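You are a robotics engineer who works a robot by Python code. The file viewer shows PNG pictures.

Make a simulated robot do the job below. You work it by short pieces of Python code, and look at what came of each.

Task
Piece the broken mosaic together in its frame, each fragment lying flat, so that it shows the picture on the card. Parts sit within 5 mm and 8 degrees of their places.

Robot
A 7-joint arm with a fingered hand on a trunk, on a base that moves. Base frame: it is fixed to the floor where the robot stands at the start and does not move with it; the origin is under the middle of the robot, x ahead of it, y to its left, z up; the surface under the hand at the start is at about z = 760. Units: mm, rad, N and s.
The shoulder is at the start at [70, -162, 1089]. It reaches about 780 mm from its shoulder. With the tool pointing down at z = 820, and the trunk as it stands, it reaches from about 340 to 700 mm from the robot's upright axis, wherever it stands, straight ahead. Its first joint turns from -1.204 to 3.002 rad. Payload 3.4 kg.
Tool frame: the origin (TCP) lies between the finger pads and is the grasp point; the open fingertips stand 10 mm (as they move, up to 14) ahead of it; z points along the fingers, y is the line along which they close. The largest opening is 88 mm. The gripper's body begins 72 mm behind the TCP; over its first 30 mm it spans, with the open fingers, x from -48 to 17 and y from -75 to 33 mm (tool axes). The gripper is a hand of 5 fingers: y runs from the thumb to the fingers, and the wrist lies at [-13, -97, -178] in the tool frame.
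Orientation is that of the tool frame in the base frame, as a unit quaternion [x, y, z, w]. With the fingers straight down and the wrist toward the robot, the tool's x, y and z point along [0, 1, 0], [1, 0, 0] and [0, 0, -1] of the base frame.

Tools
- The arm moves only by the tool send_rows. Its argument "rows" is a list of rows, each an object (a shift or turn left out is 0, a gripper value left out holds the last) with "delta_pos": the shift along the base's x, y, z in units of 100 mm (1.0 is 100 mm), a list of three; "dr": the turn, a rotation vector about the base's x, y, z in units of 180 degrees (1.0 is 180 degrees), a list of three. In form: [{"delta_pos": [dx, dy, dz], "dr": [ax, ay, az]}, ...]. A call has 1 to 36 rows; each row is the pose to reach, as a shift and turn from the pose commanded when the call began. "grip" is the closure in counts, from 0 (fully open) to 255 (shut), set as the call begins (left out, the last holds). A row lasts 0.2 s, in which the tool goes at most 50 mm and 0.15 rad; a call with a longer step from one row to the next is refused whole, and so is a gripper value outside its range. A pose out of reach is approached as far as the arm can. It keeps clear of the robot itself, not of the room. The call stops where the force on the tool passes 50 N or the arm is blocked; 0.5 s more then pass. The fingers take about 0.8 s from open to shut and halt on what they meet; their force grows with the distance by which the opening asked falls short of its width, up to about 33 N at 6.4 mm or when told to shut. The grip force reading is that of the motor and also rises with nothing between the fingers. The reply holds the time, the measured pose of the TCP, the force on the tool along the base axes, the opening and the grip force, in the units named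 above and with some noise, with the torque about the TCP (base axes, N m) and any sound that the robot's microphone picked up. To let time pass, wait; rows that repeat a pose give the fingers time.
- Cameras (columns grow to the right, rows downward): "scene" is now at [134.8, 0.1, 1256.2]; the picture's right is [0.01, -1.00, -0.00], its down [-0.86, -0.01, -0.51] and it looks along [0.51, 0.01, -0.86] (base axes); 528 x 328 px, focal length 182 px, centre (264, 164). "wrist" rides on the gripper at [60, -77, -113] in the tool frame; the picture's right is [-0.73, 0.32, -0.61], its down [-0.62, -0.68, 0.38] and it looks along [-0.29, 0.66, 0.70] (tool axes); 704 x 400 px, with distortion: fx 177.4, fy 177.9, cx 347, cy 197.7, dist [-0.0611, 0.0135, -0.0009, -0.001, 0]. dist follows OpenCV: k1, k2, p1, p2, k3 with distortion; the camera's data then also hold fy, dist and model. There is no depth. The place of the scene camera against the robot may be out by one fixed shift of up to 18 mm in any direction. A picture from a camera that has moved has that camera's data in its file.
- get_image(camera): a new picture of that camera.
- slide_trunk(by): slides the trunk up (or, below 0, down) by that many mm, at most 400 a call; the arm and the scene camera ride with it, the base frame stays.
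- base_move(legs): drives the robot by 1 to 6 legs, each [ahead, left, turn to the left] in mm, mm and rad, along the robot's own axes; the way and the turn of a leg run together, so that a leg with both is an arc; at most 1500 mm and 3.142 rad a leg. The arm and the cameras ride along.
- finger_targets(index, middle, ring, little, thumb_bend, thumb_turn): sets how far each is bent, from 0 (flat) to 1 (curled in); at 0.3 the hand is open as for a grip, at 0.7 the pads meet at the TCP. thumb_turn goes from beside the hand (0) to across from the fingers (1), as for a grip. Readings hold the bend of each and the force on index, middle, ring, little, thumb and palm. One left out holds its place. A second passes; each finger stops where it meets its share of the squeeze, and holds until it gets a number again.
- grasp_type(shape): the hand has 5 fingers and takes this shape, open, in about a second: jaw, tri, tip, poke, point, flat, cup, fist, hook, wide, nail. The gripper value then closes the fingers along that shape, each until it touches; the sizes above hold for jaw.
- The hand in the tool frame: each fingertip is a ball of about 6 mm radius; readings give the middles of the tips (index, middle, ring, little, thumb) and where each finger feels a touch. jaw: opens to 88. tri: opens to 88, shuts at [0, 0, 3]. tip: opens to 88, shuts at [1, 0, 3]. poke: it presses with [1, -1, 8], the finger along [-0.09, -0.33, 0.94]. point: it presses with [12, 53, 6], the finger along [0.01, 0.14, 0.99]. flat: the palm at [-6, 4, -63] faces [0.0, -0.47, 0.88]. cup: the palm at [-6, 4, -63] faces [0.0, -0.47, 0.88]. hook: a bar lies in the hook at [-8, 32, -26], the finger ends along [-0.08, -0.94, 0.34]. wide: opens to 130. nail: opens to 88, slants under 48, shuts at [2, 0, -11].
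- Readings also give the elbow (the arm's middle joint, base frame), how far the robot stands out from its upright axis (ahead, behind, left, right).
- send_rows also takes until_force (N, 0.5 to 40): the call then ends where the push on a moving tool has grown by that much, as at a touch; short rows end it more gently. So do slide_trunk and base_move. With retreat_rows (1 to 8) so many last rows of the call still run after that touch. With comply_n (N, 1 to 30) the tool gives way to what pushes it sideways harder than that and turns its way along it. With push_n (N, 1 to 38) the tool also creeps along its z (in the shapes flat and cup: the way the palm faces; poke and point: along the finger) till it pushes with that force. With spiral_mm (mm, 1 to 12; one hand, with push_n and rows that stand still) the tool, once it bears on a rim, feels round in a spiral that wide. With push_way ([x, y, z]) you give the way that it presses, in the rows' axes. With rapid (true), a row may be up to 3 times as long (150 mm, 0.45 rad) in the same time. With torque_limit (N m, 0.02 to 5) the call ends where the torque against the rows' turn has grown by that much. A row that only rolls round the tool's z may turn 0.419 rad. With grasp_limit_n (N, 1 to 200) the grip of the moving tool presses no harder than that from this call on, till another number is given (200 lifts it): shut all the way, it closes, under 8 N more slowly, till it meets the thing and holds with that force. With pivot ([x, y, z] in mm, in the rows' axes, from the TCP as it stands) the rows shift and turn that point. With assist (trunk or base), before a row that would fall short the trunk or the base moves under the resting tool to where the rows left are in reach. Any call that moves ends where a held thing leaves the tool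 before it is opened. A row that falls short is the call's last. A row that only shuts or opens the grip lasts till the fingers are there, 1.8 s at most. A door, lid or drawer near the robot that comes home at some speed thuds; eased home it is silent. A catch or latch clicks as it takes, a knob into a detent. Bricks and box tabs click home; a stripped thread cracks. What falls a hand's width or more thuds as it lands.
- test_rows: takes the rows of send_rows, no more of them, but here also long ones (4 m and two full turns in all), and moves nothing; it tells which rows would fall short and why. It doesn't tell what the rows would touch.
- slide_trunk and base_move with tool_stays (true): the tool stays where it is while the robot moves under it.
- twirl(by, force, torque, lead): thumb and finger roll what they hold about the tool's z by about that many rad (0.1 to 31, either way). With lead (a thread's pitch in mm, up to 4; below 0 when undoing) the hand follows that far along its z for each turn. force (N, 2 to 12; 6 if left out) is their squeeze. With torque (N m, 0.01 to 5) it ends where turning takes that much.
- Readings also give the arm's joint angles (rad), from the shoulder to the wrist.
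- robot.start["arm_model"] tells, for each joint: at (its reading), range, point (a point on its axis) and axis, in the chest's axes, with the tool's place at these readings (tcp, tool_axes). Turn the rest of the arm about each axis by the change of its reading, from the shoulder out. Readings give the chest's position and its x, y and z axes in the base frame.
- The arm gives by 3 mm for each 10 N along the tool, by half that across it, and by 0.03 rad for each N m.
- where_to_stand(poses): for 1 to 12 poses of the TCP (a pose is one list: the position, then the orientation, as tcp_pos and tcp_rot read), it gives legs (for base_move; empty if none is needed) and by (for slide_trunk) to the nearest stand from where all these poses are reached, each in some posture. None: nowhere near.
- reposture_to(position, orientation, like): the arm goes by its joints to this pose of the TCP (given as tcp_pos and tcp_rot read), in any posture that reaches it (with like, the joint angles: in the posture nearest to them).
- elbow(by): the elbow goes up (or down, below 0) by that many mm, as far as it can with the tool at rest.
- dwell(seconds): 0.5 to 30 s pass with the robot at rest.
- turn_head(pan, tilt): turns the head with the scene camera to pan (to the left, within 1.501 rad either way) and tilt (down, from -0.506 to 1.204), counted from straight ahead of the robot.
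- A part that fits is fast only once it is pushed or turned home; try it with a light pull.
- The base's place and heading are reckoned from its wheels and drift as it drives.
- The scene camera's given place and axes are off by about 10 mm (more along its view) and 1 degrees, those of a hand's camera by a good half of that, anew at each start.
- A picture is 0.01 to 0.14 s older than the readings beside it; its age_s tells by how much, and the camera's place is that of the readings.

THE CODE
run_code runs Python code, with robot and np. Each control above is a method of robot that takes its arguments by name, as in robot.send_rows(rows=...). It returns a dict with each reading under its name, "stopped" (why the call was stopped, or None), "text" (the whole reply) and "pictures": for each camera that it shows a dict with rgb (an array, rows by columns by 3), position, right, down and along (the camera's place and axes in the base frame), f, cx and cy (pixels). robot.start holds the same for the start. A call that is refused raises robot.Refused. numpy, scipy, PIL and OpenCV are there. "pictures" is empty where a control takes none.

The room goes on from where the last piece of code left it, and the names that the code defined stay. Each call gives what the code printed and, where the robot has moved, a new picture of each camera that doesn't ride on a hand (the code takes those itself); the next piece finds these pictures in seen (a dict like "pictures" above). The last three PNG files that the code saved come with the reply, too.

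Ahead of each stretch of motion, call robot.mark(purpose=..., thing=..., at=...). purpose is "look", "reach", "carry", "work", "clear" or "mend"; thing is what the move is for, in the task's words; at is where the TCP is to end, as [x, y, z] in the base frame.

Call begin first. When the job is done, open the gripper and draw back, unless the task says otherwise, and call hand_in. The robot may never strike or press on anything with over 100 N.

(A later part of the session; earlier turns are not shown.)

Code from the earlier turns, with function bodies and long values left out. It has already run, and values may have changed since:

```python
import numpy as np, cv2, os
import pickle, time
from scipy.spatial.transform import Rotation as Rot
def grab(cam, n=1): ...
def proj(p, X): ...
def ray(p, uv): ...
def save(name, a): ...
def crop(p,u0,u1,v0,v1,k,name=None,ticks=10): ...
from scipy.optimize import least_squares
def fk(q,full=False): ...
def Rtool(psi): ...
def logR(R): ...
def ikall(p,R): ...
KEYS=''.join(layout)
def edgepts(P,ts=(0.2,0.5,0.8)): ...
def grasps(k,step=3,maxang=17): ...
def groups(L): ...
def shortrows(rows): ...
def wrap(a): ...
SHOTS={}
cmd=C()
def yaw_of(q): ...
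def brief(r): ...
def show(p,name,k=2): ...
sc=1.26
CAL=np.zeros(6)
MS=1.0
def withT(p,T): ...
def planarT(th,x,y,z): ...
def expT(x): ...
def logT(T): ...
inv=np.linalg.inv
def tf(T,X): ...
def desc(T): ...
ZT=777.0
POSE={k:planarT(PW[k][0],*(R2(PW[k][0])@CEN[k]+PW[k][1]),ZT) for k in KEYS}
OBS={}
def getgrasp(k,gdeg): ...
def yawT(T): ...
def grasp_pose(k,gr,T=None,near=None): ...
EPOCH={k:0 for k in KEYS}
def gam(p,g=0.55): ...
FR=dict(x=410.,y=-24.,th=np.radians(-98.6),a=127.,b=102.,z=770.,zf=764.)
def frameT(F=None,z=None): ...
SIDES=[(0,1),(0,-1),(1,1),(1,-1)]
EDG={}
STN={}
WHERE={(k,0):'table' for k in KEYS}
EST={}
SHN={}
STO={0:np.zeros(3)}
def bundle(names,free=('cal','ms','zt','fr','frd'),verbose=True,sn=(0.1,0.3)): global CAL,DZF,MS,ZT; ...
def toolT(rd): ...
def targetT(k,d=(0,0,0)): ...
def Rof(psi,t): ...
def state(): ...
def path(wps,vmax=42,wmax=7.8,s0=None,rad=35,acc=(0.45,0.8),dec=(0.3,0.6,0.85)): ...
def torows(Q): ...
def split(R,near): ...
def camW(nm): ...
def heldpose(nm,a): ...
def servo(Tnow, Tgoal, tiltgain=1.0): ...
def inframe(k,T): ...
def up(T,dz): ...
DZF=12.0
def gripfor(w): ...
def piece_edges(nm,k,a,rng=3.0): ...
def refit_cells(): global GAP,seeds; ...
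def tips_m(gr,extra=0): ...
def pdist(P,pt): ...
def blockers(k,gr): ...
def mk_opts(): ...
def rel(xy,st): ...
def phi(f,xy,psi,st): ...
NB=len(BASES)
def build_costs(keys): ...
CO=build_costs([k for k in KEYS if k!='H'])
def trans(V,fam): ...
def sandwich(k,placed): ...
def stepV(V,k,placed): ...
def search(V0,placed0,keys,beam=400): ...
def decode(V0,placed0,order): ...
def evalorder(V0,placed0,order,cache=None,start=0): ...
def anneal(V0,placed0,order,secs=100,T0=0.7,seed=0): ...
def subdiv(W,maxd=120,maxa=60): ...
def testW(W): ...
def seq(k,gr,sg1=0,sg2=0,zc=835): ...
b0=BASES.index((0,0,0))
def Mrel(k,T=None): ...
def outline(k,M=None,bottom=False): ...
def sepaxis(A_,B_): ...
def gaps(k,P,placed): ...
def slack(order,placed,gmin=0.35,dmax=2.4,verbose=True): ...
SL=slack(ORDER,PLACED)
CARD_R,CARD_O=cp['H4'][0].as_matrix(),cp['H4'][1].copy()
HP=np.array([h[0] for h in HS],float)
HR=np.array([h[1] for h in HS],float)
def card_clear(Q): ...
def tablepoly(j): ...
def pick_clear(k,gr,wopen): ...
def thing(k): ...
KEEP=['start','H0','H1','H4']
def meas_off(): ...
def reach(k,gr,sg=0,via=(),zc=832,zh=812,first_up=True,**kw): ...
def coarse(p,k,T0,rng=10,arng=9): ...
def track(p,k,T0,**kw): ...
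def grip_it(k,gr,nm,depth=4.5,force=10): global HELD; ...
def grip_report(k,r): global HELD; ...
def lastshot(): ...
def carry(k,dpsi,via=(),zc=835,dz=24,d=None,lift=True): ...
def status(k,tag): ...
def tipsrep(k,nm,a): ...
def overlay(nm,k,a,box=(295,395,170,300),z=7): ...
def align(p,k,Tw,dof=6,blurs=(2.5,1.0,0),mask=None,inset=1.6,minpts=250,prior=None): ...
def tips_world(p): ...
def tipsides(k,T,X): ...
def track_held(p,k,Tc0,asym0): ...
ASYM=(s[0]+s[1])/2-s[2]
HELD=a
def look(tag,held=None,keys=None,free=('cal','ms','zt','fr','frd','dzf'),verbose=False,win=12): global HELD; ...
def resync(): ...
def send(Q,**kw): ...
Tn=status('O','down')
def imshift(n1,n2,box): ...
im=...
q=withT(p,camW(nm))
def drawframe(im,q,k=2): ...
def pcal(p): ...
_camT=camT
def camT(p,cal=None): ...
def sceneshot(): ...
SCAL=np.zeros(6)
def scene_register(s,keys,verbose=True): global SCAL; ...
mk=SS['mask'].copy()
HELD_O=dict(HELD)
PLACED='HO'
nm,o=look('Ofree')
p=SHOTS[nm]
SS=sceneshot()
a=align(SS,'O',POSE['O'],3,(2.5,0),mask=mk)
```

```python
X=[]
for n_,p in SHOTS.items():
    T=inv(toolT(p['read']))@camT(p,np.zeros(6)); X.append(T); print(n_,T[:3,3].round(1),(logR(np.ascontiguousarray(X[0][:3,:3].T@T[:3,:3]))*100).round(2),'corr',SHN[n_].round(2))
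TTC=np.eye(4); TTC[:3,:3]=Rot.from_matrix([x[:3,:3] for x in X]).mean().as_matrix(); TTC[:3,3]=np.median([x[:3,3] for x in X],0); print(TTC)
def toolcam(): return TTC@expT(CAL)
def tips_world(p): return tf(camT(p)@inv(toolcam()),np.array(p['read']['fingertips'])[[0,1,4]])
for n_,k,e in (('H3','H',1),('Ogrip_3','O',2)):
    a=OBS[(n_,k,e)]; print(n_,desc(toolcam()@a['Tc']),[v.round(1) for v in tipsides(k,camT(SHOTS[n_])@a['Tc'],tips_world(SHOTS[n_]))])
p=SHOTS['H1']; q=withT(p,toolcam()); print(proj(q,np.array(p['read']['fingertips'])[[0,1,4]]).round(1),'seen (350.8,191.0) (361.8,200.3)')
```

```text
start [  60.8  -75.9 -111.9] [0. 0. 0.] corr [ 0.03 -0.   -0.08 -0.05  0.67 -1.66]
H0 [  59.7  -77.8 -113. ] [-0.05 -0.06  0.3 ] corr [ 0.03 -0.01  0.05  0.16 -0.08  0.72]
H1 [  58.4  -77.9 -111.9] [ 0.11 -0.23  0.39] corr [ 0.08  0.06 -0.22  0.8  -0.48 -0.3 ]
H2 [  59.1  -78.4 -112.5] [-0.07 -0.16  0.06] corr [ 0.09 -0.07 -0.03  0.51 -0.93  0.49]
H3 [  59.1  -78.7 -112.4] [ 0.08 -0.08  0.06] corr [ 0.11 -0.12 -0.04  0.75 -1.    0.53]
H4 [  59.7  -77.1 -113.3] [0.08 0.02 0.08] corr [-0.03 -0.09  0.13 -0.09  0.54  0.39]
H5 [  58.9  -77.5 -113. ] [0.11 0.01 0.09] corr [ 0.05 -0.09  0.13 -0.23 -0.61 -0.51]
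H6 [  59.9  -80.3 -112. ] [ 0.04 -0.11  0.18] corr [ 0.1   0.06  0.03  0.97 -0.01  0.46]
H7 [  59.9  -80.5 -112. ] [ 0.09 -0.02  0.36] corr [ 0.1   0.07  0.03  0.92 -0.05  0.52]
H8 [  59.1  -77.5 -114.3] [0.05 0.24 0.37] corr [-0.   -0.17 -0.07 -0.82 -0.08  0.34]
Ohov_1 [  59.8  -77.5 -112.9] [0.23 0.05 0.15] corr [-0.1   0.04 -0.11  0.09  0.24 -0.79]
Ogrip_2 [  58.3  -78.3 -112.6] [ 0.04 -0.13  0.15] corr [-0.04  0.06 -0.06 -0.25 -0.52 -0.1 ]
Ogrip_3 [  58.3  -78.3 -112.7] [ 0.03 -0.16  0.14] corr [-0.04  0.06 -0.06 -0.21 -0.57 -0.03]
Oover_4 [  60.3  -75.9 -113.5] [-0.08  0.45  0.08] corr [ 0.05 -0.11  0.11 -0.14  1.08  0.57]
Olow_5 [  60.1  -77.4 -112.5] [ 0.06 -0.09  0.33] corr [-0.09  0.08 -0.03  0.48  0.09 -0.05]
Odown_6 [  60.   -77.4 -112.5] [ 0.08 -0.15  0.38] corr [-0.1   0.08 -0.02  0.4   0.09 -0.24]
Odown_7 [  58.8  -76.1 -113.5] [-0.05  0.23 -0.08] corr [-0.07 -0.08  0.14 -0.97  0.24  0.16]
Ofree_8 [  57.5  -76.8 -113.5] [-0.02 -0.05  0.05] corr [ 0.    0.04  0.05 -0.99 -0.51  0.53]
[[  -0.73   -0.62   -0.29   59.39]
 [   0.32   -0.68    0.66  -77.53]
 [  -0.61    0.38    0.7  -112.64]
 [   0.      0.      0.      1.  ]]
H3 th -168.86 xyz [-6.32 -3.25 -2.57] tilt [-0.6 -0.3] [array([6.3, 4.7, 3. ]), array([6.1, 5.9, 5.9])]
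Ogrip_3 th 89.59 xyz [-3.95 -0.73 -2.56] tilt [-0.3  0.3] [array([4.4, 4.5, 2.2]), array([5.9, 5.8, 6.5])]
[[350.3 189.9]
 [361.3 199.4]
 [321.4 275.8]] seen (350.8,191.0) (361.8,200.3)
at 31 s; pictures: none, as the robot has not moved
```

```python
GOFF=np.array([0,0.8,0])
def toolnow(nm=None): return camW(lastshot() if nm is None else nm)@inv(toolcam())
def servo(Tnow,Tgoal,tiltgain=1.0):
    Tg=Tgoal.copy()
    if tiltgain<1:
        n=Tnow[:3,2]; Tg[:3,:3]=Rot.from_rotvec(np.cross([0,0,1],n)*(1-tiltgain)).as_matrix()@Tg[:3,:3]
    D=Tg@inv(Tnow); pm=toolnow()[:3,3]; psi,t=split(D[:3,:3]@Rof(cmd.psi,cmd.t),cmd.psi)
    return np.r_[cmd.p+tf(D,pm)-pm,psi,t]
def grasp_state(k,gr,depth):
    Tt_=toolnow(); xy,ya=grasp_pose(k,gr); goal=np.r_[xy,POSE[k][2,3]-depth+3.2]+Rtool(np.radians(ya))@GOFF
    psi,t=split(Tt_[:3,:3],cmd.psi)
    return np.r_[cmd.p+goal-Tt_[:3,3],cmd.psi+wrap(ya-psi),0,0]
def close_on(k,force):
    global HELD,ASYM
    r=send(np.array([state()]*3),grip=255,grasp_limit_n=force)
    for i in range(3):
        if r['grasp_force']>0.75*min(force,28): break
        r=send(np.array([state()]*2))
    Tp=POSE[k].copy(); wh=WHERE[(k,EPOCH[k])]; EPOCH[k]+=1; WHERE[(k,EPOCH[k])]=wh
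    n2,o=look(k+'grip'); p=SHOTS[n2]
    a=dict(o[k]); a['Tc']=inv(camW(n2))@POSE[k]; a['ms']=MS; HELD=a
    s,d=tipsides(k,camT(p)@a['Tc'],tips_world(p)); ASYM=(s[0]+s[1])/2-s[2]
    print('fingers',r['finger forces'],'in tool',desc(toolcam()@a['Tc']),'side',s.round(1),'depth',d.round(1),'pushed',logT(inv(Tp)@POSE[k])[2:5].round(2),'free fit diff',logT(inv(a['Tc'])@o[k]['Tc']).round(2)); return n2
gr=getgrasp('O',357); print(gr); g=grasp_state('O',gr,5.5); Q=path([g],vmax=10,wmax=6,acc=(0.7,),dec=(0.6,)); print(g.round(1),shortrows(torows(np.vstack([Q,[g+[3,2,2,-1,0,0]]]))))
r=send(Q); n2=close_on('O',22); print(cmd.last['fingertips'],cmd.last['bend']); print(inframe('O',POSE['O']))
save('r.png',overlay(n2,'O',HELD))
```

```text
{'g': np.float64(6.230825429619756), 'o': np.float64(0.0), 'an': np.float64(6.23527521269429), 'cost': np.float64(6.23527521269429), 'w': np.float64(58.89433927952274), 'm': array([52.09, 24.69]), 'bl': frozenset({'D', 'L'})}
[ 420.6  -83.   789.4 -101.4    0.     0. ] ([], 'every row is in reach')
t32.0 stop: None tcp [420.7 -82.7 788.3] yaw -101.71 tilt [ 0.11 -0.01] | cmd [420.6 -83.  789.4] -101.36 | F [-0.4, 0.2, -0.6] w 75.3 gf 0.1 q [ 1.93 -0.02 -2.52  1.73 -1.18  1.27 -0.  ]
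t33.8 stop: None tcp [420.7 -82.8 788.6] yaw -101.59 tilt [ 0.11 -0.01] | cmd [420.6 -83.  789.4] -101.36 | F [0.7, -0.2, 0.5] w 48.6 gf 22.5 q [ 1.93 -0.02 -2.52  1.73 -1.18  1.27 -0.  ]
Ogrip_9 seen T0.93 O0.95 P0.98 Q0.98 R0.99 
    Ogrip_9 edges 41 shot corr [ 0.01  0.06  0.13  0.26 -0.25  0.46]
fingers [10.7, 10.7, 0.0, 0.0, 21.4, 0.1] in tool th 86.72 xyz [-1.1   3.61 -2.94] tilt [ 0.1 -0. ] side [4.8 2.6 2.1] depth [6.1 6.  5.9] pushed [ 0.1   0.59 -0.6 ] free fit diff [ 0.35  0.46 -0.03 -0.07  0.05  0.08]
[[8.8, 32.7, 3.2], [-7.3, 32.4, 3.0], [-19.8, -6.3, -50.7], [-30.4, -6.2, -56.0], [0.5, -31.7, 3.0]] [0.46, 0.45, 0.99, 1.0, 0.5, 0.99]
d=(1.70, -2.82) turn 0.53 dz 0.00 tilt [0. 0.]
at 34 s; pictures: scene, r.png
```

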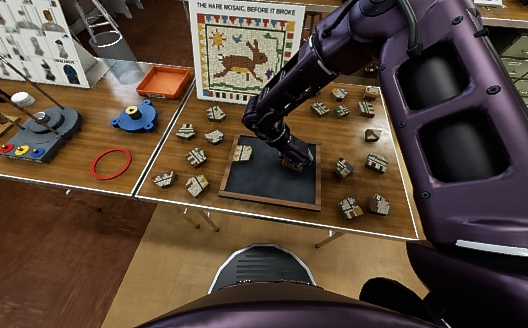

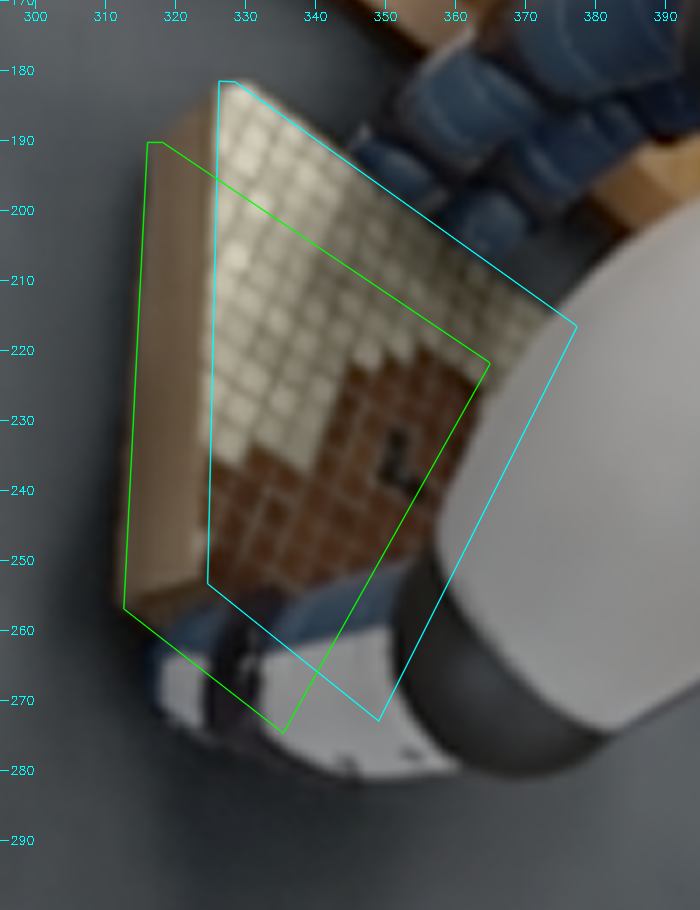

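```python
Tn=heldpose(lastshot(),HELD); g=servo(Tn,up(targetT('O',(*SL['O']['d'],0)),1.6),0); m_=state(); m_[2]+=1.8; m_[:2]=0.75*m_[:2]+0.25*g[:2]
r=send(np.array([m_,g])); Tn=status('O','low')
print([imshift('Ogrip_9',lastshot(),bx) for bx in ((331,352,222,246),(328,342,195,215),(345,362,212,236))])
```

```text
t34.6 stop: None tcp [422.9 -81.6 790.1] yaw -101.71 tilt [ 0. -0.] | cmd [423.8 -81.3 791. ] -101.89 | F [-0.3, 0.2, -1.1] w 46.6 gf 22.1 q [ 1.93 -0.03 -2.52  1.71 -1.17  1.28 -0.02]
held ncc 0.95 moved [-0.41  0.37 -1.52 -0.08  0.02  0.15] tips side [4.  3.4 2. ] depth [6.6 5.8 5.7]
Olow_10 seen T0.92 P0.99 Q0.98 R0.98 
    Olow_10 edges 41 shot corr [ 0.08 -0.01  0.07  0.23 -0.66  1.08]
O d=(-0.73, -0.18) turn -0.32 dz 0.91 tilt [0.2 0.3] gaps(bottom) {}
[(0.99, array([-0.06, -0.18], dtype=float32)), (0.96, array([ 0.24, -0.13], dtype=float32)), (0.99, array([0.06, 0.03], dtype=float32))]
at 35 s; pictures: scene
```

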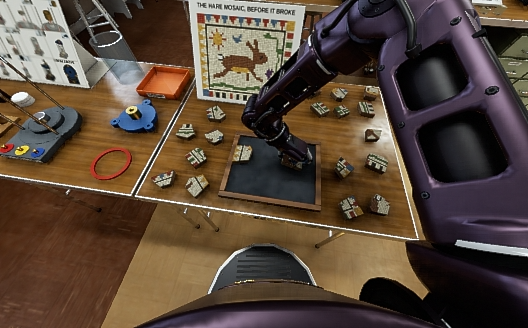

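```python
def release(k,Tn,wopen):
    global PLACED
    robot.mark(purpose='clear',thing=thing(k),at=[float(cmd.p[0]),float(cmd.p[1]),832.])
    r=send(np.array([state()]),grip=gripfor(wopen))
    EPOCH[k]+=1; WHERE[(k,EPOCH[k])]='frame'; POSE[k]=planarT(np.radians(yawT(Tn)),Tn[0,3],Tn[1,3],ZT+DZF)
    if k not in PLACED: PLACED+=k
    nm,o=look(k+'free'); KEEP.append(nm)
    print(k,'free fit',inframe(k,heldpose(nm,o[k])) if k in o else None,'| flat',inframe(k,POSE[k]),'gaps',gaps(k,outline(k,Mrel(k)),PLACED)); return nm
g=servo(Tn,up(targetT('O',(*SL['O']['d'],0)),-0.5),0)
r=send(np.array([g,g])); nm=release('O',Tn,71)
```

```text
t35.1 stop: None tcp [422.1 -80.8 789. ] yaw -101.59 tilt [ 0.1  -0.13] | cmd [423.9 -81.6 789.6] -101.57 | F [0.3, 0.3, -0.1] w 46.6 gf 21.9 q [ 1.93 -0.03 -2.52  1.71 -1.17  1.28 -0.01]
t36.5 stop: None tcp [422. -81. 789.] yaw -101.71 tilt [ 0.11 -0.01] | cmd [423.9 -81.6 789.6] -101.57 | F [0.7, -0.6, -0.1] w 72.1 gf 0.0 q [ 1.93 -0.03 -2.52  1.71 -1.17  1.28 -0.01]
Ofree_11 seen T0.92 O0.95 P0.99 Q0.98 R0.99 
    Ofree_11 edges 41 shot corr [-0.09 -0.05  0.12  0.06  0.45  0.09]
O free fit d=(-0.14, -0.38) turn -0.17 dz -0.00 tilt [ 0.1 -0.3] | flat d=(-0.12, -0.39) turn -0.20 dz 0.00 tilt [0. 0.] gaps {}
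at 36 s; pictures: scene
```

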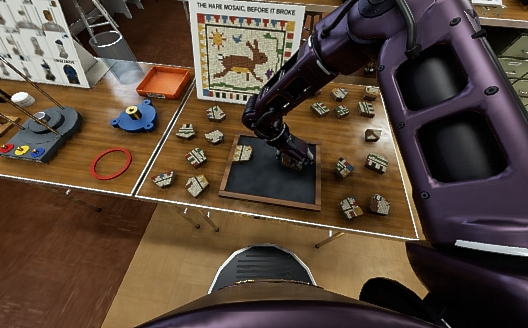

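```python
refit_cells()
SS=sceneshot(); ob=scene_register(SS,[k for k in KEYS if k!='O' and (k,EPOCH[k]) in EST])
for k in KEYS:
    if (k,EPOCH[k]) not in EST:
        a=align(SS,k,POSE[k],3,(4,2.5,0),mask=SS['mask']); print(k,'%.2f'%a['ncc'],desc(POSE[k]),'->',desc(a['T']))
        if a['ncc']>0.8: POSE[k]=a['T']
GR={k:grasps(k) for k in KEYS}
def mk_opts():
    O={}
    for k in KEYS:
        L=[a for G in groups(GR[k]) for a in sorted(G,key=lambda b:b['cost'])[:2] if a['cost']<=min(b['cost'] for b in G)+3 and a['cost']<18]
        for a in L: a['bl']=blockers(k,a)
        O[k]=sorted(L,key=lambda a:a['g'])
    return O
OPT=mk_opts()
for k in KEYS:
    if k not in PLACED: print(k,' | '.join('g%d an%.0f c%.0f %s'%(np.degrees(b['g'])+.5,b['an'],b['cost'],''.join(sorted(b['bl']))) for b in [min(G,key=lambda a:a['cost']) for G in groups(OPT[k])]))
def setcosts():
    for k in CO:
        CO[k]['q']=np.array([0.05*a['cost']+0.15*max(0,a['an']-6) for a in CO[k]['L']],np.float32)
        m=CO[k]['m']; CO[k]['c']=np.where(m>0.11,np.clip(0.25-m,0,1)*3,1e3).astype(np.float32)
CO=build_costs([k for k in KEYS if k not in PLACED]); setcosts()
V0=np.full((2,NB,3),1e3,np.float32); V0[1,b0,1]=0; CF=3.0
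res_=[]
for i,s in enumerate(['MLRNICQFDGSTBAEJPK','MLCQSFGDBAJRTNIEKP','RMLFSQCGDBAJTNIEKP']):
    res_.append(anneal(V0,PLACED,s,70,T0=0.45,seed=i)); print(res_[-1])
for c,order in sorted(res_)[:2]: print(c); PLAN=decode(V0,PLACED,order)
```

```text
inset inner/border [0.27 0.46] pts {'B': 12, 'F': 20, 'A': 10, 'H': 26, 'D': 111, 'O': 67, 'L': 74, 'G': 21, 'P': 82, 'E': 83, 'Q': 14, 'C': 115, 'R': 5, 'M': 4} max shift 2.4
scene from JFAHTDLGPEQCRM [-0.32  2.14  1.13 -8.42 -1.09 -1.02] rms px 0.07
S 0.94 th -162.10 xyz [ 284.23 -228.55  777.  ] tilt [0. 0.] -> th -163.68 xyz [ 278.94 -231.09  777.  ] tilt [0. 0.]
K 0.32 th 65.90 xyz [ 748.35 -413.6   777.  ] tilt [0. 0.] -> th 65.28 xyz [ 743.71 -412.46  777.  ] tilt [0. 0.]
N -0.33 th -2.92 xyz [ 660.99 -371.39  777.  ] tilt [0. 0.] -> th -3.51 xyz [ 668.63 -377.22  777.  ] tilt [0. 0.]
B g0 an9 c9 J | g96 an6 c6 H | g174 an6 c6 J | g276 an6 c6 H | g354 an6 c6 J
J g33 an2 c7 BFH | g90 an0 c5 FT | g270 an0 c0 T
F g90 an0 c0 D | g270 an0 c3 DJ
A g99 an12 c14 FO | g174 an17 c17 FS | g282 an12 c12 O
S g6 an6 c6 A | g87 an3 c3 L | g186 an6 c6 A | g267 an3 c3 L | g357 an13 c13 A
T g9 an15 c15 DH | g87 an3 c3 JP | g186 an15 c17 DGH | g267 an3 c3 JP
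D g30 an9 c14 AOT | g93 an3 c5 FJK | g207 an6 c6 AT | g273 an3 c3 FK
L g0 an1 c1 O | g87 an3 c3 ES | g180 an1 c1 O | g267 an3 c3 ES | g357 an4 c4 O
G g6 an6 c6 P | g90 an15 c15 HQ | g117 an12 c15 CHQ | g186 an6 c6 P
P g6 an5 c5 GK | g81 an8 c8 CT | g186 an5 c5 GK | g261 an8 c8 CT | g357 an14 c14 GK
K g3 an2 c2 IP | g93 an3 c3 DN | g183 an2 c2 IP | g273 an3 c3 DN | g357 an8 c8 IP
I g0 an16 c16 EK | g90 an11 c11 OR | g174 an11 c11 EK | g270 an11 c11 OR | g354 an11 c11 EK
E g0 an16 c16 I | g90 an1 c1 LM | g171 an9 c9 I | g270 an1 c1 LM | g351 an9 c9 I
Q g12 an12 c12 C | g84 an9 c9 G | g192 an12 c12 C | g264 an9 c9 G
C g81 an9 c9 P | g264 an11 c16 PQ | g324 an15 c16 GN
N g90 an1 c1 K | g171 an15 c15 CR | g270 an1 c1 K | g351 an15 c15 CR
R g3 an3 c3 EMN | g96 an6 c6 I | g183 an3 c3 MN | g276 an6 c6 I | g357 an9 c9 MN
M g0 an0 c0 R | g90 an1 c1 E | g180 an0 c0 R | g270 an1 c1 E | g357 an3 c3 R
(25.240835189819336, 'MLRNCIFDQGSTABEJPK')
(25.330080032348633, 'MLSCFDQGTABRJINEPK')
(25.386734008789062, 'MLRNICFQSPGDBAJKET')
25.240835189819336
M fam 1 g270 c1 yaw 23>170 (0, 0, 0, 1089)  m 0.27 0.25 sw 0 
L fam 1 g87 c3 yaw 25>-12 (0, 0, 0, 1089) -> (0, 0, 0, 1170) m 0.31 0.14 sw 1 
R fam 1 g276 c6 yaw 154>176 (45, -100, 40, 1170)  m 0.37 0.27 sw 0 
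N fam 1 g270 c1 yaw -92>170 (45, -100, 40, 1170)  m 0.22 0.37 sw 0 
C fam 1 g264 c16 yaw -5>164 (45, -100, 40, 1170)  m 0.18 0.48 sw 0 
I fam 1 g174 c11 yaw -50>74 (45, -100, 40, 1170) -> (-100, 80, 20, 1170) m 0.26 0.66 sw 1 
F fam 1 g90 c0 yaw 22>-9 (-100, 80, 20, 1170)  m 0.36 0.42 sw 0 
D fam 1 g207 c6 yaw -32>107 (-100, 80, 20, 1170)  m 0.25 0.39 sw 0 
Q fam 1 g264 c9 yaw -57>164 (-100, 80, 20, 1170)  m 0.27 0.25 sw 1 
G fam 1 g186 c6 yaw -47>86 (-100, 80, 20, 1000)  m 0.14 0.53 sw 1 
S fam 1 g186 c6 yaw 22>86 (-100, 80, 20, 1089)  m 0.30 0.31 sw 1 
T fam 1 g267 c3 yaw 53>167 (-100, 80, 20, 1089) -> (45, 240, 40, 1089) m 0.46 0.28 sw 1 
A fam 1 g99 c14 yaw 115>0 (45, 240, 40, 1089)  m 0.24 0.26 sw 2 DROP FO
B fam 1 g174 c6 yaw -99>74 (45, 240, 40, 1089) -> (45, -100, 20, 1089) m 0.20 0.63 sw 1 
E fam 1 g270 c1 yaw 42>170 (45, -100, 20, 1089)  m 0.37 0.31 sw 2 DROP LM
J fam 1 g93 c6 yaw -66>-6 (45, -100, 20, 1089) -> (45, -100, 20, 1000) m 0.17 0.21 sw 2 DROP T
P fam 1 g81 c8 yaw 69>-18 (45, -100, 20, 1000)  m 0.45 0.15 sw 1 DROP CT
K fam 1 g273 c3 yaw -21>173 (45, -100, 20, 1000)  m 0.37 0.25 sw 2 DROP DN
25.330080032348633
M fam 1 g270 c1 yaw 23>170 (0, 0, 0, 1089)  m 0.27 0.25 sw 0 
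L fam 1 g87 c3 yaw 25>-12 (0, 0, 0, 1089) -> (-50, 160, 0, 1089) m 0.31 0.39 sw 1 
S fam 1 g186 c6 yaw 22>86 (-50, 160, 0, 1089)  m 0.46 0.23 sw 1 
C fam 1 g264 c16 yaw -5>164 (-50, 160, 0, 1089) -> (-50, 160, 0, 1170) m 0.31 0.21 sw 0 
F fam 1 g90 c0 yaw 22>-9 (-50, 160, 0, 1170)  m 0.34 0.48 sw 0 
D fam 1 g207 c6 yaw -32>107 (-50, 160, 0, 1170)  m 0.27 0.33 sw 0 
Q fam 1 g261 c9 yaw -60>161 (-50, 160, 0, 1170)  m 0.24 0.25 sw 1 
G fam 1 g186 c6 yaw -47>86 (-50, 160, 0, 1000)  m 0.17 0.54 sw 1 
T fam 1 g267 c3 yaw 53>167 (-50, 160, 0, 1000) -> (45, 240, 40, 1089) m 0.31 0.28 sw 1 
A fam 1 g99 c14 yaw 115>0 (45, 240, 40, 1089)  m 0.24 0.26 sw 2 DROP FO
B fam 1 g174 c6 yaw -99>74 (45, 240, 40, 1089) -> (45, -100, 20, 1089) m 0.20 0.63 sw 1 
R fam 1 g276 c6 yaw 154>176 (45, -100, 20, 1089)  m 0.28 0.33 sw 0 
J fam 1 g93 c6 yaw -66>-6 (45, -100, 20, 1089)  m 0.17 0.16 sw 2 DROP T
I fam 1 g174 c11 yaw -50>74 (45, -100, 20, 1089) -> (45, -100, 20, 1170) m 0.19 0.12 sw 1 
N fam 1 g270 c1 yaw -92>170 (45, -100, 20, 1170)  m 0.13 0.48 sw 1 
E fam 1 g270 c1 yaw 42>170 (45, -100, 20, 1170)  m 0.38 0.38 sw 2 DROP LM
P fam 1 g81 c8 yaw 69>-18 (45, -100, 20, 1000)  m 0.45 0.15 sw 1 DROP CT
K fam 1 g273 c3 yaw -21>173 (45, -100, 20, 1000)  m 0.37 0.25 sw 2 DROP DN
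at 36 s; pictures: none, as the robot has not moved
```

```python
ORDER='MLSCFDQGTABRJINEPK'; PG={e['k']:e['gr'] for e in PLAN}
def chestT():
    r=cmd.last; T=np.eye(4); T[:3,:3]=np.array(r['chest axes']).T; T[:3,3]=r['chest position']; return T
def iksol(p,psi,fam,like=None):
    Ti=inv(chestT()); q,m=ikall(tf(Ti,np.array(p,float)),Ti[:3,:3]@Rtool(np.radians(psi))); sel=(q[:,2]<0)&((q[:,5]>0) if fam==0 else (q[:,5]<0)); q,m=q[sel],m[sel]
    i=m.argmax() if like is None else np.abs(q-like).sum(1).argmin(); return q[i],m[i]
def sim_joint(q0,q1):
    C_=chestT(); out=[]
    for s in np.linspace(0,1,11):
        p,R=fk(q0+(q1-q0)*s); X=tf(C_,HP@R.T+p); c=(X-CARD_O)@CARD_R
        d=np.stack([np.maximum(abs(c[:,0])-146*sc,0),np.maximum(np.maximum(c[:,1]-132*sc,-112*sc-c[:,1]),0),np.maximum(c[:,2],0)],1)
        out.append((*tf(C_,p),(X[:,2]-HR).min(),(np.linalg.norm(d,axis=1)-HR).min()))
    return np.array(out)
gr=PG['M']; xy,ya=grasp_pose('M',gr,near=0); print(xy,ya)
qa,ma=iksol([*cmd.p[:2],850],cmd.psi,0,np.array(cmd.last['joint angles'])); print(qa,ma)
for z in (850,880):
    qb,mb=iksol([*xy,z],ya,1); print(qb,mb); print(sim_joint(qa,qb).round(0))
```

```text
[ 642.08 -286.49] 23.36193126498972
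[ 2.09  0.   -2.48  1.77 -1.07  1.33 -0.09] 0.07991262875921246
[ 1.61  0.81 -1.88  1.06  1.9  -0.71 -0.27] 0.6852545518884385
[[ 424.  -82.  850.  841.  213.]
 [ 409.  -13.  837.  815.  203.]
 [ 426.   54.  855.  824.  192.]
 [ 478.   97.  892.  860.  178.]
 [ 552.  100.  933.  904.  161.]
 [ 630.   59.  961.  923.  115.]
 [ 691.  -17.  966.  921.   63.]
 [ 722. -107.  947.  917.   27.]
 [ 719. -191.  912.  896.   26.]
 [ 687. -253.  875.  861.   96.]
 [ 642. -286.  850.  841.  150.]]
[ 1.68  0.82 -1.89  1.08  1.9  -0.76 -0.25] 0.6546660176450847
[[ 424.  -82.  850.  841.  213.]
 [ 410.  -13.  839.  816.  204.]
 [ 430.   54.  859.  827.  194.]
 [ 483.   96.  900.  866.  180.]
 [ 558.   97.  944.  914.  164.]
 [ 635.   54.  976.  937.  119.]
 [ 696.  -23.  985.  939.   69.]
 [ 725. -114.  970.  938.   34.]
 [ 720. -197.  937.  921.   35.]
 [ 688. -256.  902.  888.  101.]
 [ 642. -286.  880.  871.  151.]]
at 36 s; pictures: none, as the robot has not moved
```

```python
for pa,ya_ in (((520,-230,860),20),((540,-270,860),20),((500,-200,860),30)):
    Q=path([(*cmd.p[:2],835,cmd.psi),(*pa,ya_)]); print(pa,ya_,len(Q),shortrows(torows(Q))[1][:100])
    qa,ma=iksol(pa,ya_,0); qb,mb=iksol([*xy,850],ya,1,np.r_[qa[:4],qa[4]+np.pi,-qa[5],qa[6]+np.pi]); print(qa,ma,qb,mb); S_=sim_joint(qa,qb); print(S_[::2].round(0),S_[:,3:].min(0))
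```

```text
(520, -230, 860) 20 19 every row is in reach
[ 1.81  1.1  -2.04  1.89 -1.92  0.72 -2.53] 0.4734241126360672 [ 1.61  0.81 -1.88  1.06  1.9  -0.71 -0.27] 0.6852545518884385
[[ 520. -230.  860.  851.  164.]
 [ 551. -146.  918.  891.  129.]
 [ 646. -172.  998.  919.  103.]
 [ 714. -281.  991.  922.  134.]
 [ 698. -343.  905.  886.  159.]
 [ 642. -286.  850.  841.  150.]] [840.89 103.26]
(540, -270, 860) 20 19 every row is in reach
[ 1.98  1.06 -2.31  1.73 -1.67  0.56 -2.76] 0.24567294437643827 [ 1.77  0.75 -2.24  1.06  2.23 -0.57 -0.39] 0.3248899935299372
[[ 540. -270.  860.  851.  180.]
 [ 582. -198.  914.  891.  139.]
 [ 667. -228.  975.  902.  138.]
 [ 712. -320.  962.  896.  164.]
 [ 685. -357.  889.  866.  174.]
 [ 642. -286.  850.  841.  150.]] [840.9  130.52]
(500, -200, 860) 30 20 every row is in reach
[ 1.94  1.06 -2.22  1.95 -1.84  0.61 -2.63] 0.3473309200636332 [ 1.73  0.77 -2.15  1.06  2.14 -0.6  -0.35] 0.411533062518846
[[ 500. -200.  860.  851.  161.]
 [ 533. -132.  910.  885.  133.]
 [ 635. -163.  975.  900.  101.]
 [ 704. -272.  963.  897.  132.]
 [ 687. -336.  890.  867.  155.]
 [ 642. -286.  850.  841.  150.]] [840.9  100.52]
at 36 s; pictures: scene
```

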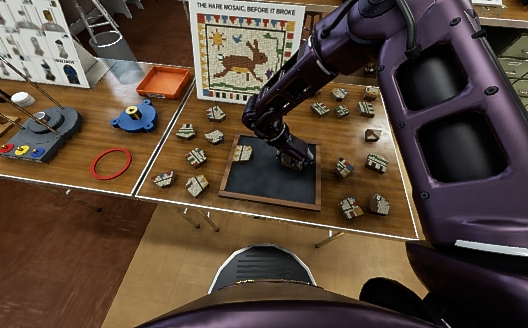

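```python
robot.mark(purpose='reach',thing=thing('M'),at=[float(xy[0]),float(xy[1]),777.])
r=send(path([(*cmd.p[:2],835,cmd.psi),(520,-230,860,20)],rad=30))
qa=np.array(r['joint angles']); qb,mb=iksol([*xy,845],ya,1); S_=sim_joint(qa,qb); print(qb,S_[:,3:].min(0))
assert S_[:,3].min()>820 and S_[:,4].min()>70
r=robot.reposture_to(position=[float(xy[0]),float(xy[1]),845.],orientation=[float(v) for v in Rot.from_matrix(Rtool(np.radians(ya))).as_quat()],like=[float(v) for v in qb])
cmd.p=np.r_[xy,845.]; cmd.psi=ya; cmd.t=np.zeros(2); brief(r)
nm,o=look('Mhov'); KEEP.append(nm); show(SHOTS[nm],'w.png'); print(desc(POSE['M']))
SS=sceneshot(); ob=scene_register(SS,[k for k in KEYS if (k,EPOCH[k]) in EST and k!='O'])
a=align(SS,'O',POSE['O'],3,(2.5,0),mask=SS['mask']); print('scene O',a['ncc'],inframe('O',a['T']))
```

```text
t40.8 stop: None tcp [ 519.9 -230.4  859.8] yaw 19.95 tilt [0.07 0.09] | cmd [ 520. -230.  860.] 20.0 | F [0.2, 0.3, -0.1] w 72.0 gf 0.1 q [ 2.14  0.94 -2.55  1.89 -1.93  0.45 -2.33]
[ 1.58  0.8  -1.87  1.04  1.9  -0.69 -0.28] [835.89 104.93]
t46.1 stop: None tcp [ 642.  -287.8  845.8] yaw 23.41 tilt [ 0.03 -0.16] | cmd [ 642.1 -286.5  845. ] 23.36 | F [-0.3, 0.0, 0.5] w 72.0 gf 0.0 q [ 1.53  0.82 -1.74  1.07  1.78 -0.75 -0.24]
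Mhov_12 seen J0.99 L0.99 K0.98 I0.99 N0.98 M0.99 
    Mhov_12 edges 0 shot corr [0.02 0.12 0.02 0.18 0.55 0.55]
th 113.42 xyz [ 642.15 -285.99  779.86] tilt [0. 0.]
scene from BFAHTDLGPIEQCNRM [-0.42  2.25  1.16 -9.16 -1.39 -0.85] rms px 0.06
scene O 0.9512735561173782 d=(0.71, -1.36) turn -0.05 dz 0.00 tilt [0. 0.]
at 46 s; pictures: scene, w.png
```

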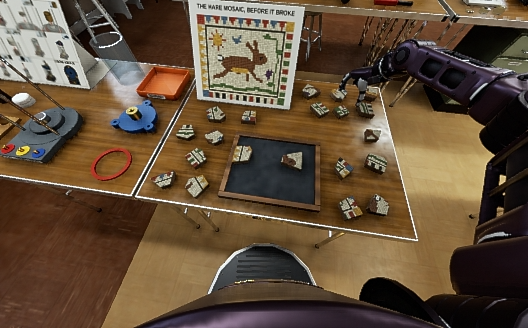

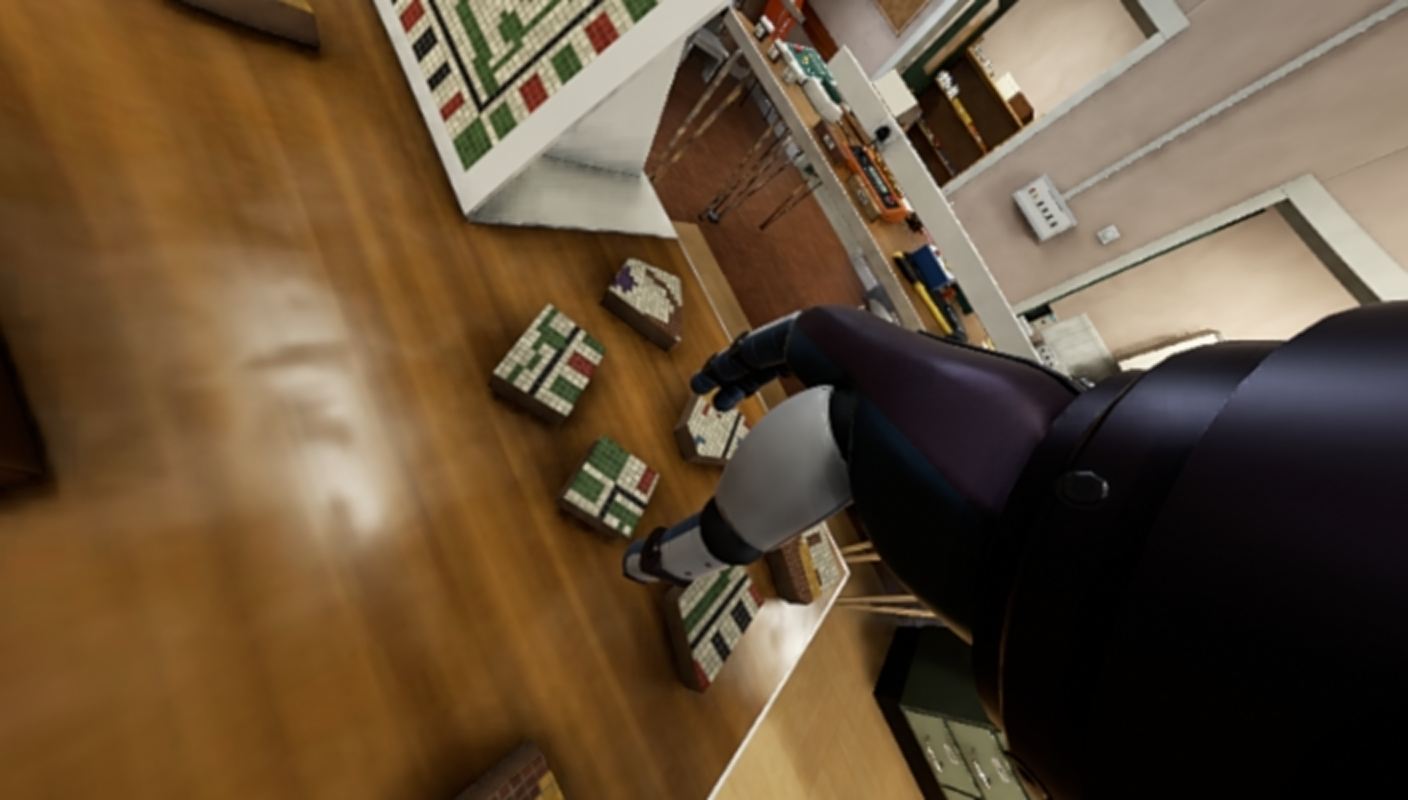

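```python
import re as _re
src_=None
ZTSD=0.35
def rebundle(verbose=False,win=12):
    names=list(SHOTS); names=[n for n in names if n in KEEP or n in names[-win:]]
    return bundle(names,free=('cal','ms','zt','fr','frd','dzf'),verbose=verbose,sn=(0.1,0.6))
_=rebundle(True); refit_cells()
def regrasp(k,gdeg):
    GR[k]=grasps(k,step=1.5); a=min([a for a in GR[k] if abs(wrap(np.degrees(a['g'])-gdeg))<=6.1],key=lambda a:a['cost']); a['bl']=blockers(k,a); return a
def grip_it(k,gr,depth=5.5,force=22,extra=18):
    g=grasp_state(k,gr,depth); print('descend by',(g-state()).round(1),'finger clearance',pick_clear(k,gr,gr['w']+extra))
    mid=g.copy(); mid[2]+=16
    Q=path([mid,g],vmax=18,rad=8,acc=(0.6,),dec=(0.35,0.7)); s,t=shortrows(torows(Q)); assert not s,t
    send(Q,grip=gripfor(gr['w']+extra)); return close_on(k,force)
gr=regrasp('M',270); print(gr); SL=slack(ORDER,PLACED)
n2=grip_it('M',gr)
Tn=carry('M',147); KEEP.append(lastshot()); show(SHOTS[lastshot()],'w.png'); print('O',inframe('O',POSE['O']),'H',inframe('H',POSE['H']))
```

```text
cal [-1.09 -0.19  0.33  1.79  1.95  1.67] +- [0.09 0.06 0.09 0.33 0.26 0.33]
ms [99.63] +- [0.12]
zt [778.15] +- [0.34]
fr [-172.86  406.35  -26.7 ] +- [0.14 0.27 0.27]
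frd [125.74 100.96 776.68] +- [0.17 0.15 0.37]
dzf [13.1] +- [0.16]
rms 0.94 worst [(('H4', 'Q'), 2.9), (('Ogrip_3', 'O'), 2.2), (('Mhov_12', 'J'), 2.1), (('start', 'F'), 2.0), (('Oover_4', 'L'), 1.9)]
shot noise rms [0.07 0.06 0.1  0.52 0.52 0.62]
inset inner/border [0.26 0.43] pts {'B': 12, 'J': 7, 'F': 20, 'A': 10, 'H': 26, 'D': 111, 'O': 67, 'L': 99, 'G': 21, 'P': 82, 'I': 2, 'E': 83, 'Q': 14, 'C': 115, 'N': 4, 'R': 5, 'M': 17} max shift 1.3
{'g': np.float64(4.71238898038469), 'o': np.float64(0.0), 'an': np.float64(1.2034596350940794), 'cost': np.float64(1.2034596350940794), 'w': np.float64(40.29787457845576), 'm': array([103.83, -79.35]), 'bl': frozenset({'E'})}
M(0.1,-0.9)c1.9 L(-0.0,-0.4)c1.2 S(0.8,-0.0)c1.4 C(0.1,-1.2)c1.9 F(0.1,0.8)c1.9 D(0.1,0.1)c1.9 Q(-1.0,-1.2)c1.0 G(-1.1,-1.7)c1.2 T(-0.3,0.1)c1.3 A(-0.0,-0.0)c1.2 B(-0.5,-0.0)c1.3 R(0.5,-1.2)c1.9 J(-0.0,-0.0)c1.1 I(0.3,-0.2)c1.2 N(-0.0,-1.2)c0.9 E(-0.0,-0.0)c1.1 P(-0.8,-0.0)c1.4 K(-0.0,-0.0)c1.3 viol 0.00
descend by [  1.2   1.2 -70.1   0.1   0.    0. ] finger clearance (27.8, 'J')
t47.7 stop: None tcp [ 642.8 -285.6  776.2] yaw 23.41 tilt [ 0.03 -0.16] | cmd [ 643.3 -285.3  774.9] 23.49 | F [-0.5, -0.6, 0.2] w 58.4 gf 0.1 q [ 1.38  0.75 -1.74  0.94  1.85 -0.62 -0.35]
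t49.9 stop: None tcp [ 642.7 -285.6  776.1] yaw 23.41 tilt [ 0.03 -0.16] | cmd [ 643.3 -285.3  774.9] 23.49 | F [0.0, -1.4, 0.4] w 31.1 gf 22.4 q [ 1.38  0.75 -1.74  0.94  1.85 -0.62 -0.35]
Mgrip_13 seen L0.99 I0.99 N0.98 M0.98 
    Mgrip_13 edges 0 shot corr [ 0.05  0.04 -0.05 -0.13  0.52  0.35]
fingers [11.3, 10.3, 0.1, 0.0, 21.5, 0.0] in tool th 1.29 xyz [-0.22 -1.14 -2.7 ] tilt [-0.1 -0.1] side [4.6 4.9 2.3] depth [5.5 5.7 4.2] pushed [-2.5   0.16  0.38] free fit diff [ 0.27  0.25 -0.1  -0.01 -0.01 -0.02]
rows 23 to [ 311.5 -116.   788.   172.5    0.     0. ] card clearance 128 every row is in reach
t54.9 stop: None tcp [ 311.1 -115.6  813. ] yaw 172.46 tilt [ 0.16 -0.01] | cmd [ 311.5 -116.   812. ] 172.47 | F [0.2, 0.7, -1.3] w 30.9 gf 22.3 q [ 1.54  0.73 -1.89  2.02  2.05 -1.41 -1.84]
held ncc 0.98 moved [-0.38  1.06  2.66 -0.64 -0.04 -0.16] tips side [3.9 4.6 1.7] depth [6.9 5.7 4.3]
Mover_14 seen S0.98 T0.97 G0.98 Q0.97 
    Mover_14 edges 20 shot corr [-0.04  0.07 -0.02  0.72 -1.15  0.67]
M d=(-0.69, -2.32) turn 1.77 dz 24.38 tilt [0.5 0.2] gaps(bottom) {'rim_r': 1.77, 'rim_b': -1.44}
O d=(-0.25, -0.38) turn -0.21 dz 0.00 tilt [0. 0.] H d=(-0.26, -0.57) turn 0.26 dz 1.64 tilt [0. 0.]
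at 55 s; pictures: scene, w.png
```

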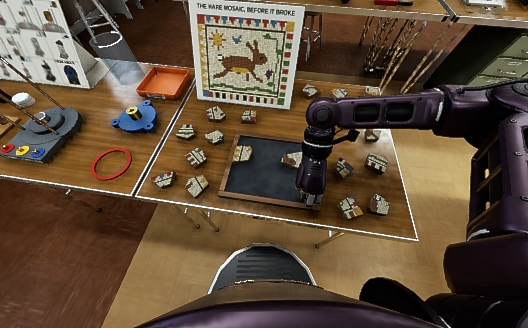

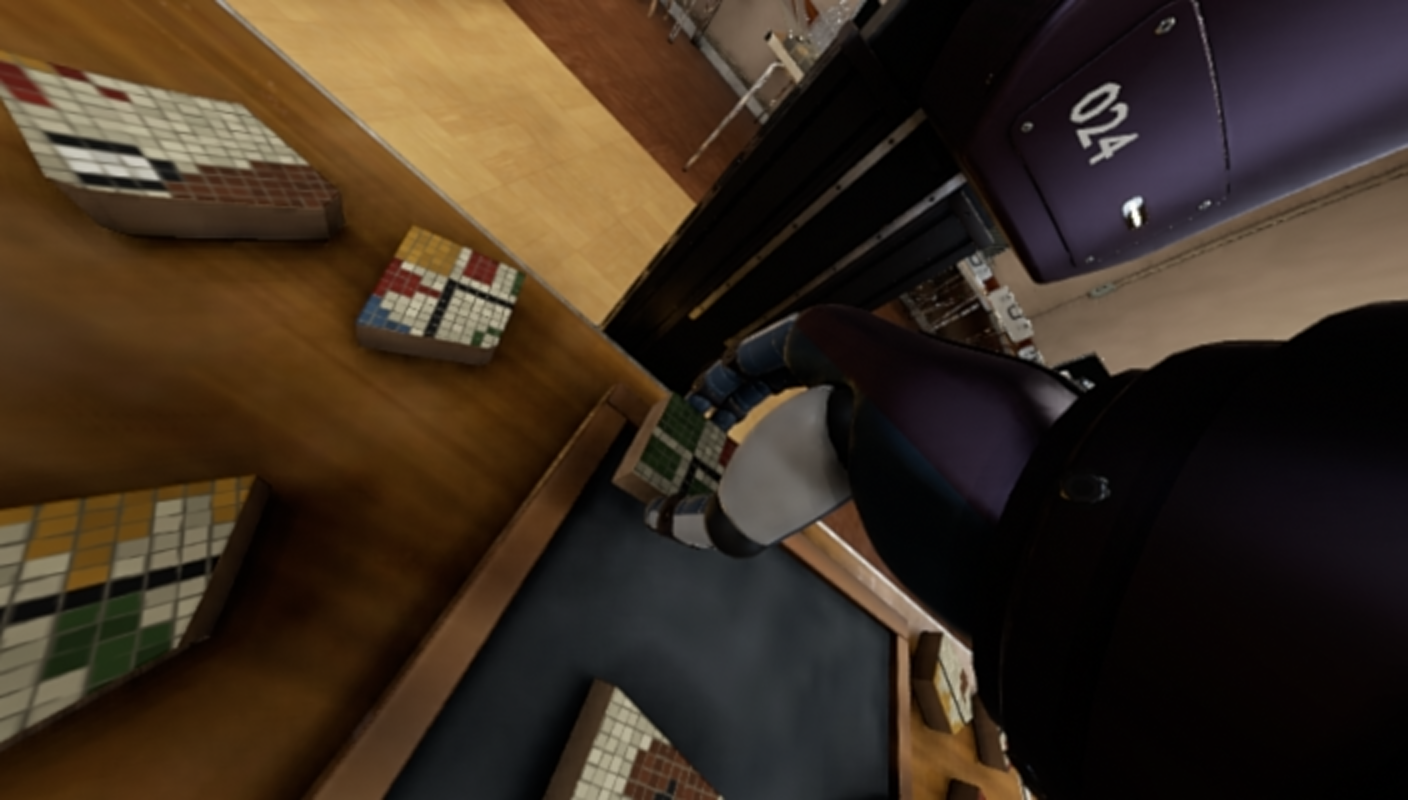

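```python
def bundle(names,free=('cal','ms','zt','fr','frd','dzf'),verbose=True,sn=(0.1,0.6)):
    global CAL,MS,ZT,DZF
    obs=[(key,a) for key,a in OBS.items() if key[0] in names]
    pcs=sorted({(k,e) for (n,k,e),a in obs}); sts=sorted({STN[n] for n in names}); cur=sts[-1]
    for (n,k,e),a in obs:
        if (k,e) not in EST: T=camW(n)@a['Tc']; EST[(k,e)]=np.array([np.arctan2(T[1,0],T[0,0])*100,T[0,3],T[1,3]])
    ix={}; x0=[]
    def add(nm,v): v=np.atleast_1d(v); ix[nm]=np.arange(len(x0),len(x0)+len(v)); x0.extend(v)
    add('cal',CAL); add('ms',MS*100); add('zt',ZT); add('dzf',DZF); add('fr',[FR['th']*100,FR['x'],FR['y']]); add('frd',[FR['a'],FR['b'],FR['z']])
    for n in names: add(('s',n),SHN.get(n,np.zeros(6)))
    for s in sts: add(('st',s),STO.get(s,np.zeros(3)))
    for pc in pcs: add(pc,EST[pc])
    x0=np.array(x0,float); blocks=[]; C0={n:_camT(SHOTS[n],np.zeros(6)) for n in names}
    def cam(x,n):
        s=x[ix[('st',STN[n])]]; return planarT(s[0]/100,s[1],s[2],0)@C0[n]@expT(x[ix['cal']])@expT(x[ix[('s',n)]])
    camix=lambda n:[ix['cal'],ix[('s',n)],ix[('st',STN[n])]]
    for (n,k,e),a in obs:
        rv=np.r_[0,0,0,inv(a['Tc'])[:3,3]]*0.004/np.sqrt(a['frac'])
        C_=inv(a['H'])*1.5+np.diag([.5,.5,.15,.06+.03*a['mmpx'],.06+.03*a['mmpx'],.05])**2+np.outer(rv,rv); Lh=np.linalg.cholesky(inv(C_)).T; Ti=inv(a['Tc'])
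        def f(x,n=n,k=k,e=e,a=a,Lh=Lh,Ti=Ti):
            v=x[ix[(k,e)]]; z=x[ix['zt']][0]+(x[ix['dzf']][0] if WHERE[(k,e)]=='frame' else 0)
            Tp=inv(cam(x,n))@planarT(v[0]/100,v[1],v[2],z); Tp[:3,3]*=a['ms']/(x[ix['ms']][0]/100)
            return Lh@logT(Ti@Tp)
        blocks.append((f,np.concatenate(camix(n)+[ix[(k,e)],ix['zt'],ix['dzf'],ix['ms']]),(n,k)))
    for n in names:
        E=EDG.get(n)
        if E is not None and len(E):
            rc=ray(withT(SHOTS[n],np.eye(4)),E[:,1:3]); axs=np.array([SIDES[int(s)][0] for s in E[:,0]]); sgs=np.array([SIDES[int(s)][1] for s in E[:,0]])
            sb=np.hypot(0.2,0.2/E[:,3]); Cv=np.diag(np.hypot(0.4/E[:,3],0.35)**2)+(E[:,0][:,None]==E[:,0][None])*np.outer(sb,sb); Wh=np.real(scipy.linalg.sqrtm(inv(Cv)))
            def f(x,n=n,E=E,rc=rc,axs=axs,sgs=sgs,Wh=Wh):
                fr=x[ix['fr']]; fd=x[ix['frd']]; T=inv(planarT(fr[0]/100,fr[1],fr[2],fd[2]))@cam(x,n); d=rc@T[:3,:3].T
                P=T[:3,3]+d*(-T[2,3]/d[:,2:]); return Wh@(P[np.arange(len(P)),axs]*sgs-fd[axs])
            blocks.append((f,np.concatenate(camix(n)+[ix['fr'],ix['frd']]),(n,'frame')))
    pm=x0.copy(); ps=np.full(len(x0),1e3)
    pm[ix['cal']]=0; ps[ix['cal']]=[1,1,1,4,4,4]; pm[ix['ms']]=100; ps[ix['ms']]=1; pm[ix['dzf']]=12; ps[ix['dzf']]=0.2; pm[ix['zt']]=778.2; ps[ix['zt']]=0.2
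    for nm in('cal','ms','zt','fr','frd','dzf'):
        if nm not in free: pm[ix[nm]]=x0[ix[nm]]; ps[ix[nm]]=1e-3
    for n in names: pm[ix[('s',n)]]=0; ps[ix[('s',n)]]=[sn[0]]*3+[sn[1]]*3
    for s in sts: pm[ix[('st',s)]]=0; ps[ix[('st',s)]]=1e-3 if s==cur else 30
    x=x0.copy()
    for it in range(12):
        Hh=np.diag(1/ps**2); gg=(x-pm)/ps**2; rep=[]
        for f,ii,tag in blocks:
            r=f(x); J=np.zeros((len(r),len(ii)))
            for j,i in enumerate(ii):
                if ps[i]>2e-3: x[i]+=1e-3; J[:,j]=(f(x)-r)/1e-3; x[i]-=1e-3
            w=1/(1+(r/2)**2) if tag[1]=='frame' else np.full(len(r),1/(1+(r@r)/25))
            if it<1: w=np.sqrt(w)
            Hh[np.ix_(ii,ii)]+=J.T@(J*w[:,None]); gg[ii]+=J.T@(r*w); rep.append((tag,np.sqrt((r*r).mean())))
        dx=-np.linalg.solve(Hh,gg); x+=dx
        if abs(dx).max()<0.02: break
    sd=np.sqrt(np.diag(inv(Hh)))
    CAL=x[ix['cal']]; MS=x[ix['ms']][0]/100; ZT=x[ix['zt']][0]; DZF=x[ix['dzf']][0]
    FR['th'],FR['x'],FR['y']=x[ix['fr']]/[100,1,1]; FR['a'],FR['b'],FR['z']=x[ix['frd']]
    for n in names: SHN[n]=x[ix[('s',n)]]; SHSD[n]=sd[ix[('s',n)]]
    for s in sts: STO[s]=x[ix[('st',s)]]
    for (k,e) in pcs:
        v=EST[(k,e)]=x[ix[(k,e)]]
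        if e==EPOCH[k]: POSE[k]=planarT(v[0]/100,v[1],v[2],ZT+(DZF if WHERE[(k,e)]=='frame' else 0))
    if verbose:
        for nm in free: print(nm,x[ix[nm]].round(2),'+-',sd[ix[nm]].round(2))
        print('rms %.2f'%np.mean([r for t,r in rep]),'worst',[(t,round(float(r),1)) for t,r in sorted(rep,key=lambda a:-a[1])[:5]])
        print('shot noise rms',np.sqrt(np.mean([SHN[n]**2 for n in names],0)).round(2))
    return x,ix,sd
import scipy.linalg; SHSD={}
for n_ in ('H8','Ofree_8','Ogrip_9'): KEEP.append(n_)
nm=lastshot(); p=SHOTS[nm]
a=track(p,'O',POSE['O']); print('O here',a and (a['ncc'],a['frac'],inframe('O',camW(nm)@a['Tc'])))
if a and a['ncc']>0.9: OBS[(nm,'O',EPOCH['O'])]=a
t=time.time(); _=rebundle(True); print(time.time()-t,SHSD[nm].round(2))
Tn=heldpose(nm,HELD); print('M',inframe('M',Tn),'\nO',inframe('O',POSE['O']),'\nH',inframe('H',POSE['H']))
print(SL['M'])
for dz in (8,0):
    g=servo(Tn,up(targetT('M',(*SL['M']['di'],0)),dz),0); print(g.round(1),shortrows(torows(np.vstack([path([g],vmax=10),[g+[0,0,0,1.5,0,0],g+[0,0,0,-1.5,0,0]]])))[1][:200])
```

```text
O here (0.9653343029020642, np.float64(0.29002267573696144), 'd=(0.73, -0.50) turn -0.21 dz -1.29 tilt [0.4 0.2]')
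cal [-0.94 -0.27  0.19  1.67  1.72  2.14] +- [0.08 0.06 0.08 0.24 0.22 0.26]
ms [99.42] +- [0.12]
zt [778.27] +- [0.2]
fr [-172.69  406.78  -26.87] +- [0.12 0.25 0.22]
frd [125.71 100.78 776.59] +- [0.17 0.17 0.24]
dzf [12.11] +- [0.13]
rms 0.59 worst [(('Mover_14', 'Q'), 1.5), (('H8', 'Q'), 1.3), (('Mhov_12', 'J'), 1.2), (('Ofree_8', 'O'), 1.1), (('Odown_6', 'P'), 1.1)]
shot noise rms [0.05 0.06 0.09 0.52 0.5  0.55]
2.005539894104004 [0.08 0.07 0.06 0.34 0.35 0.29]
M d=(-0.61, -2.24) turn 1.80 dz 25.46 tilt [0.5 0.2] 
O d=(0.88, -0.54) turn -0.17 dz 0.00 tilt [0. 0.] 
H d=(-0.02, -0.17) turn 0.35 dz 0.00 tilt [0. 0.]
{'d': array([ 0.1 , -0.94]), 'di': array([-0.45,  0.32]), 'c': np.float64(1.9)}
[ 314.  -116.5  794.5  170.7   -0.     0. ] every row is in reach
[ 314.  -116.5  786.5  170.7   -0.     0. ] every row is in reach
at 55 s; pictures: scene
```

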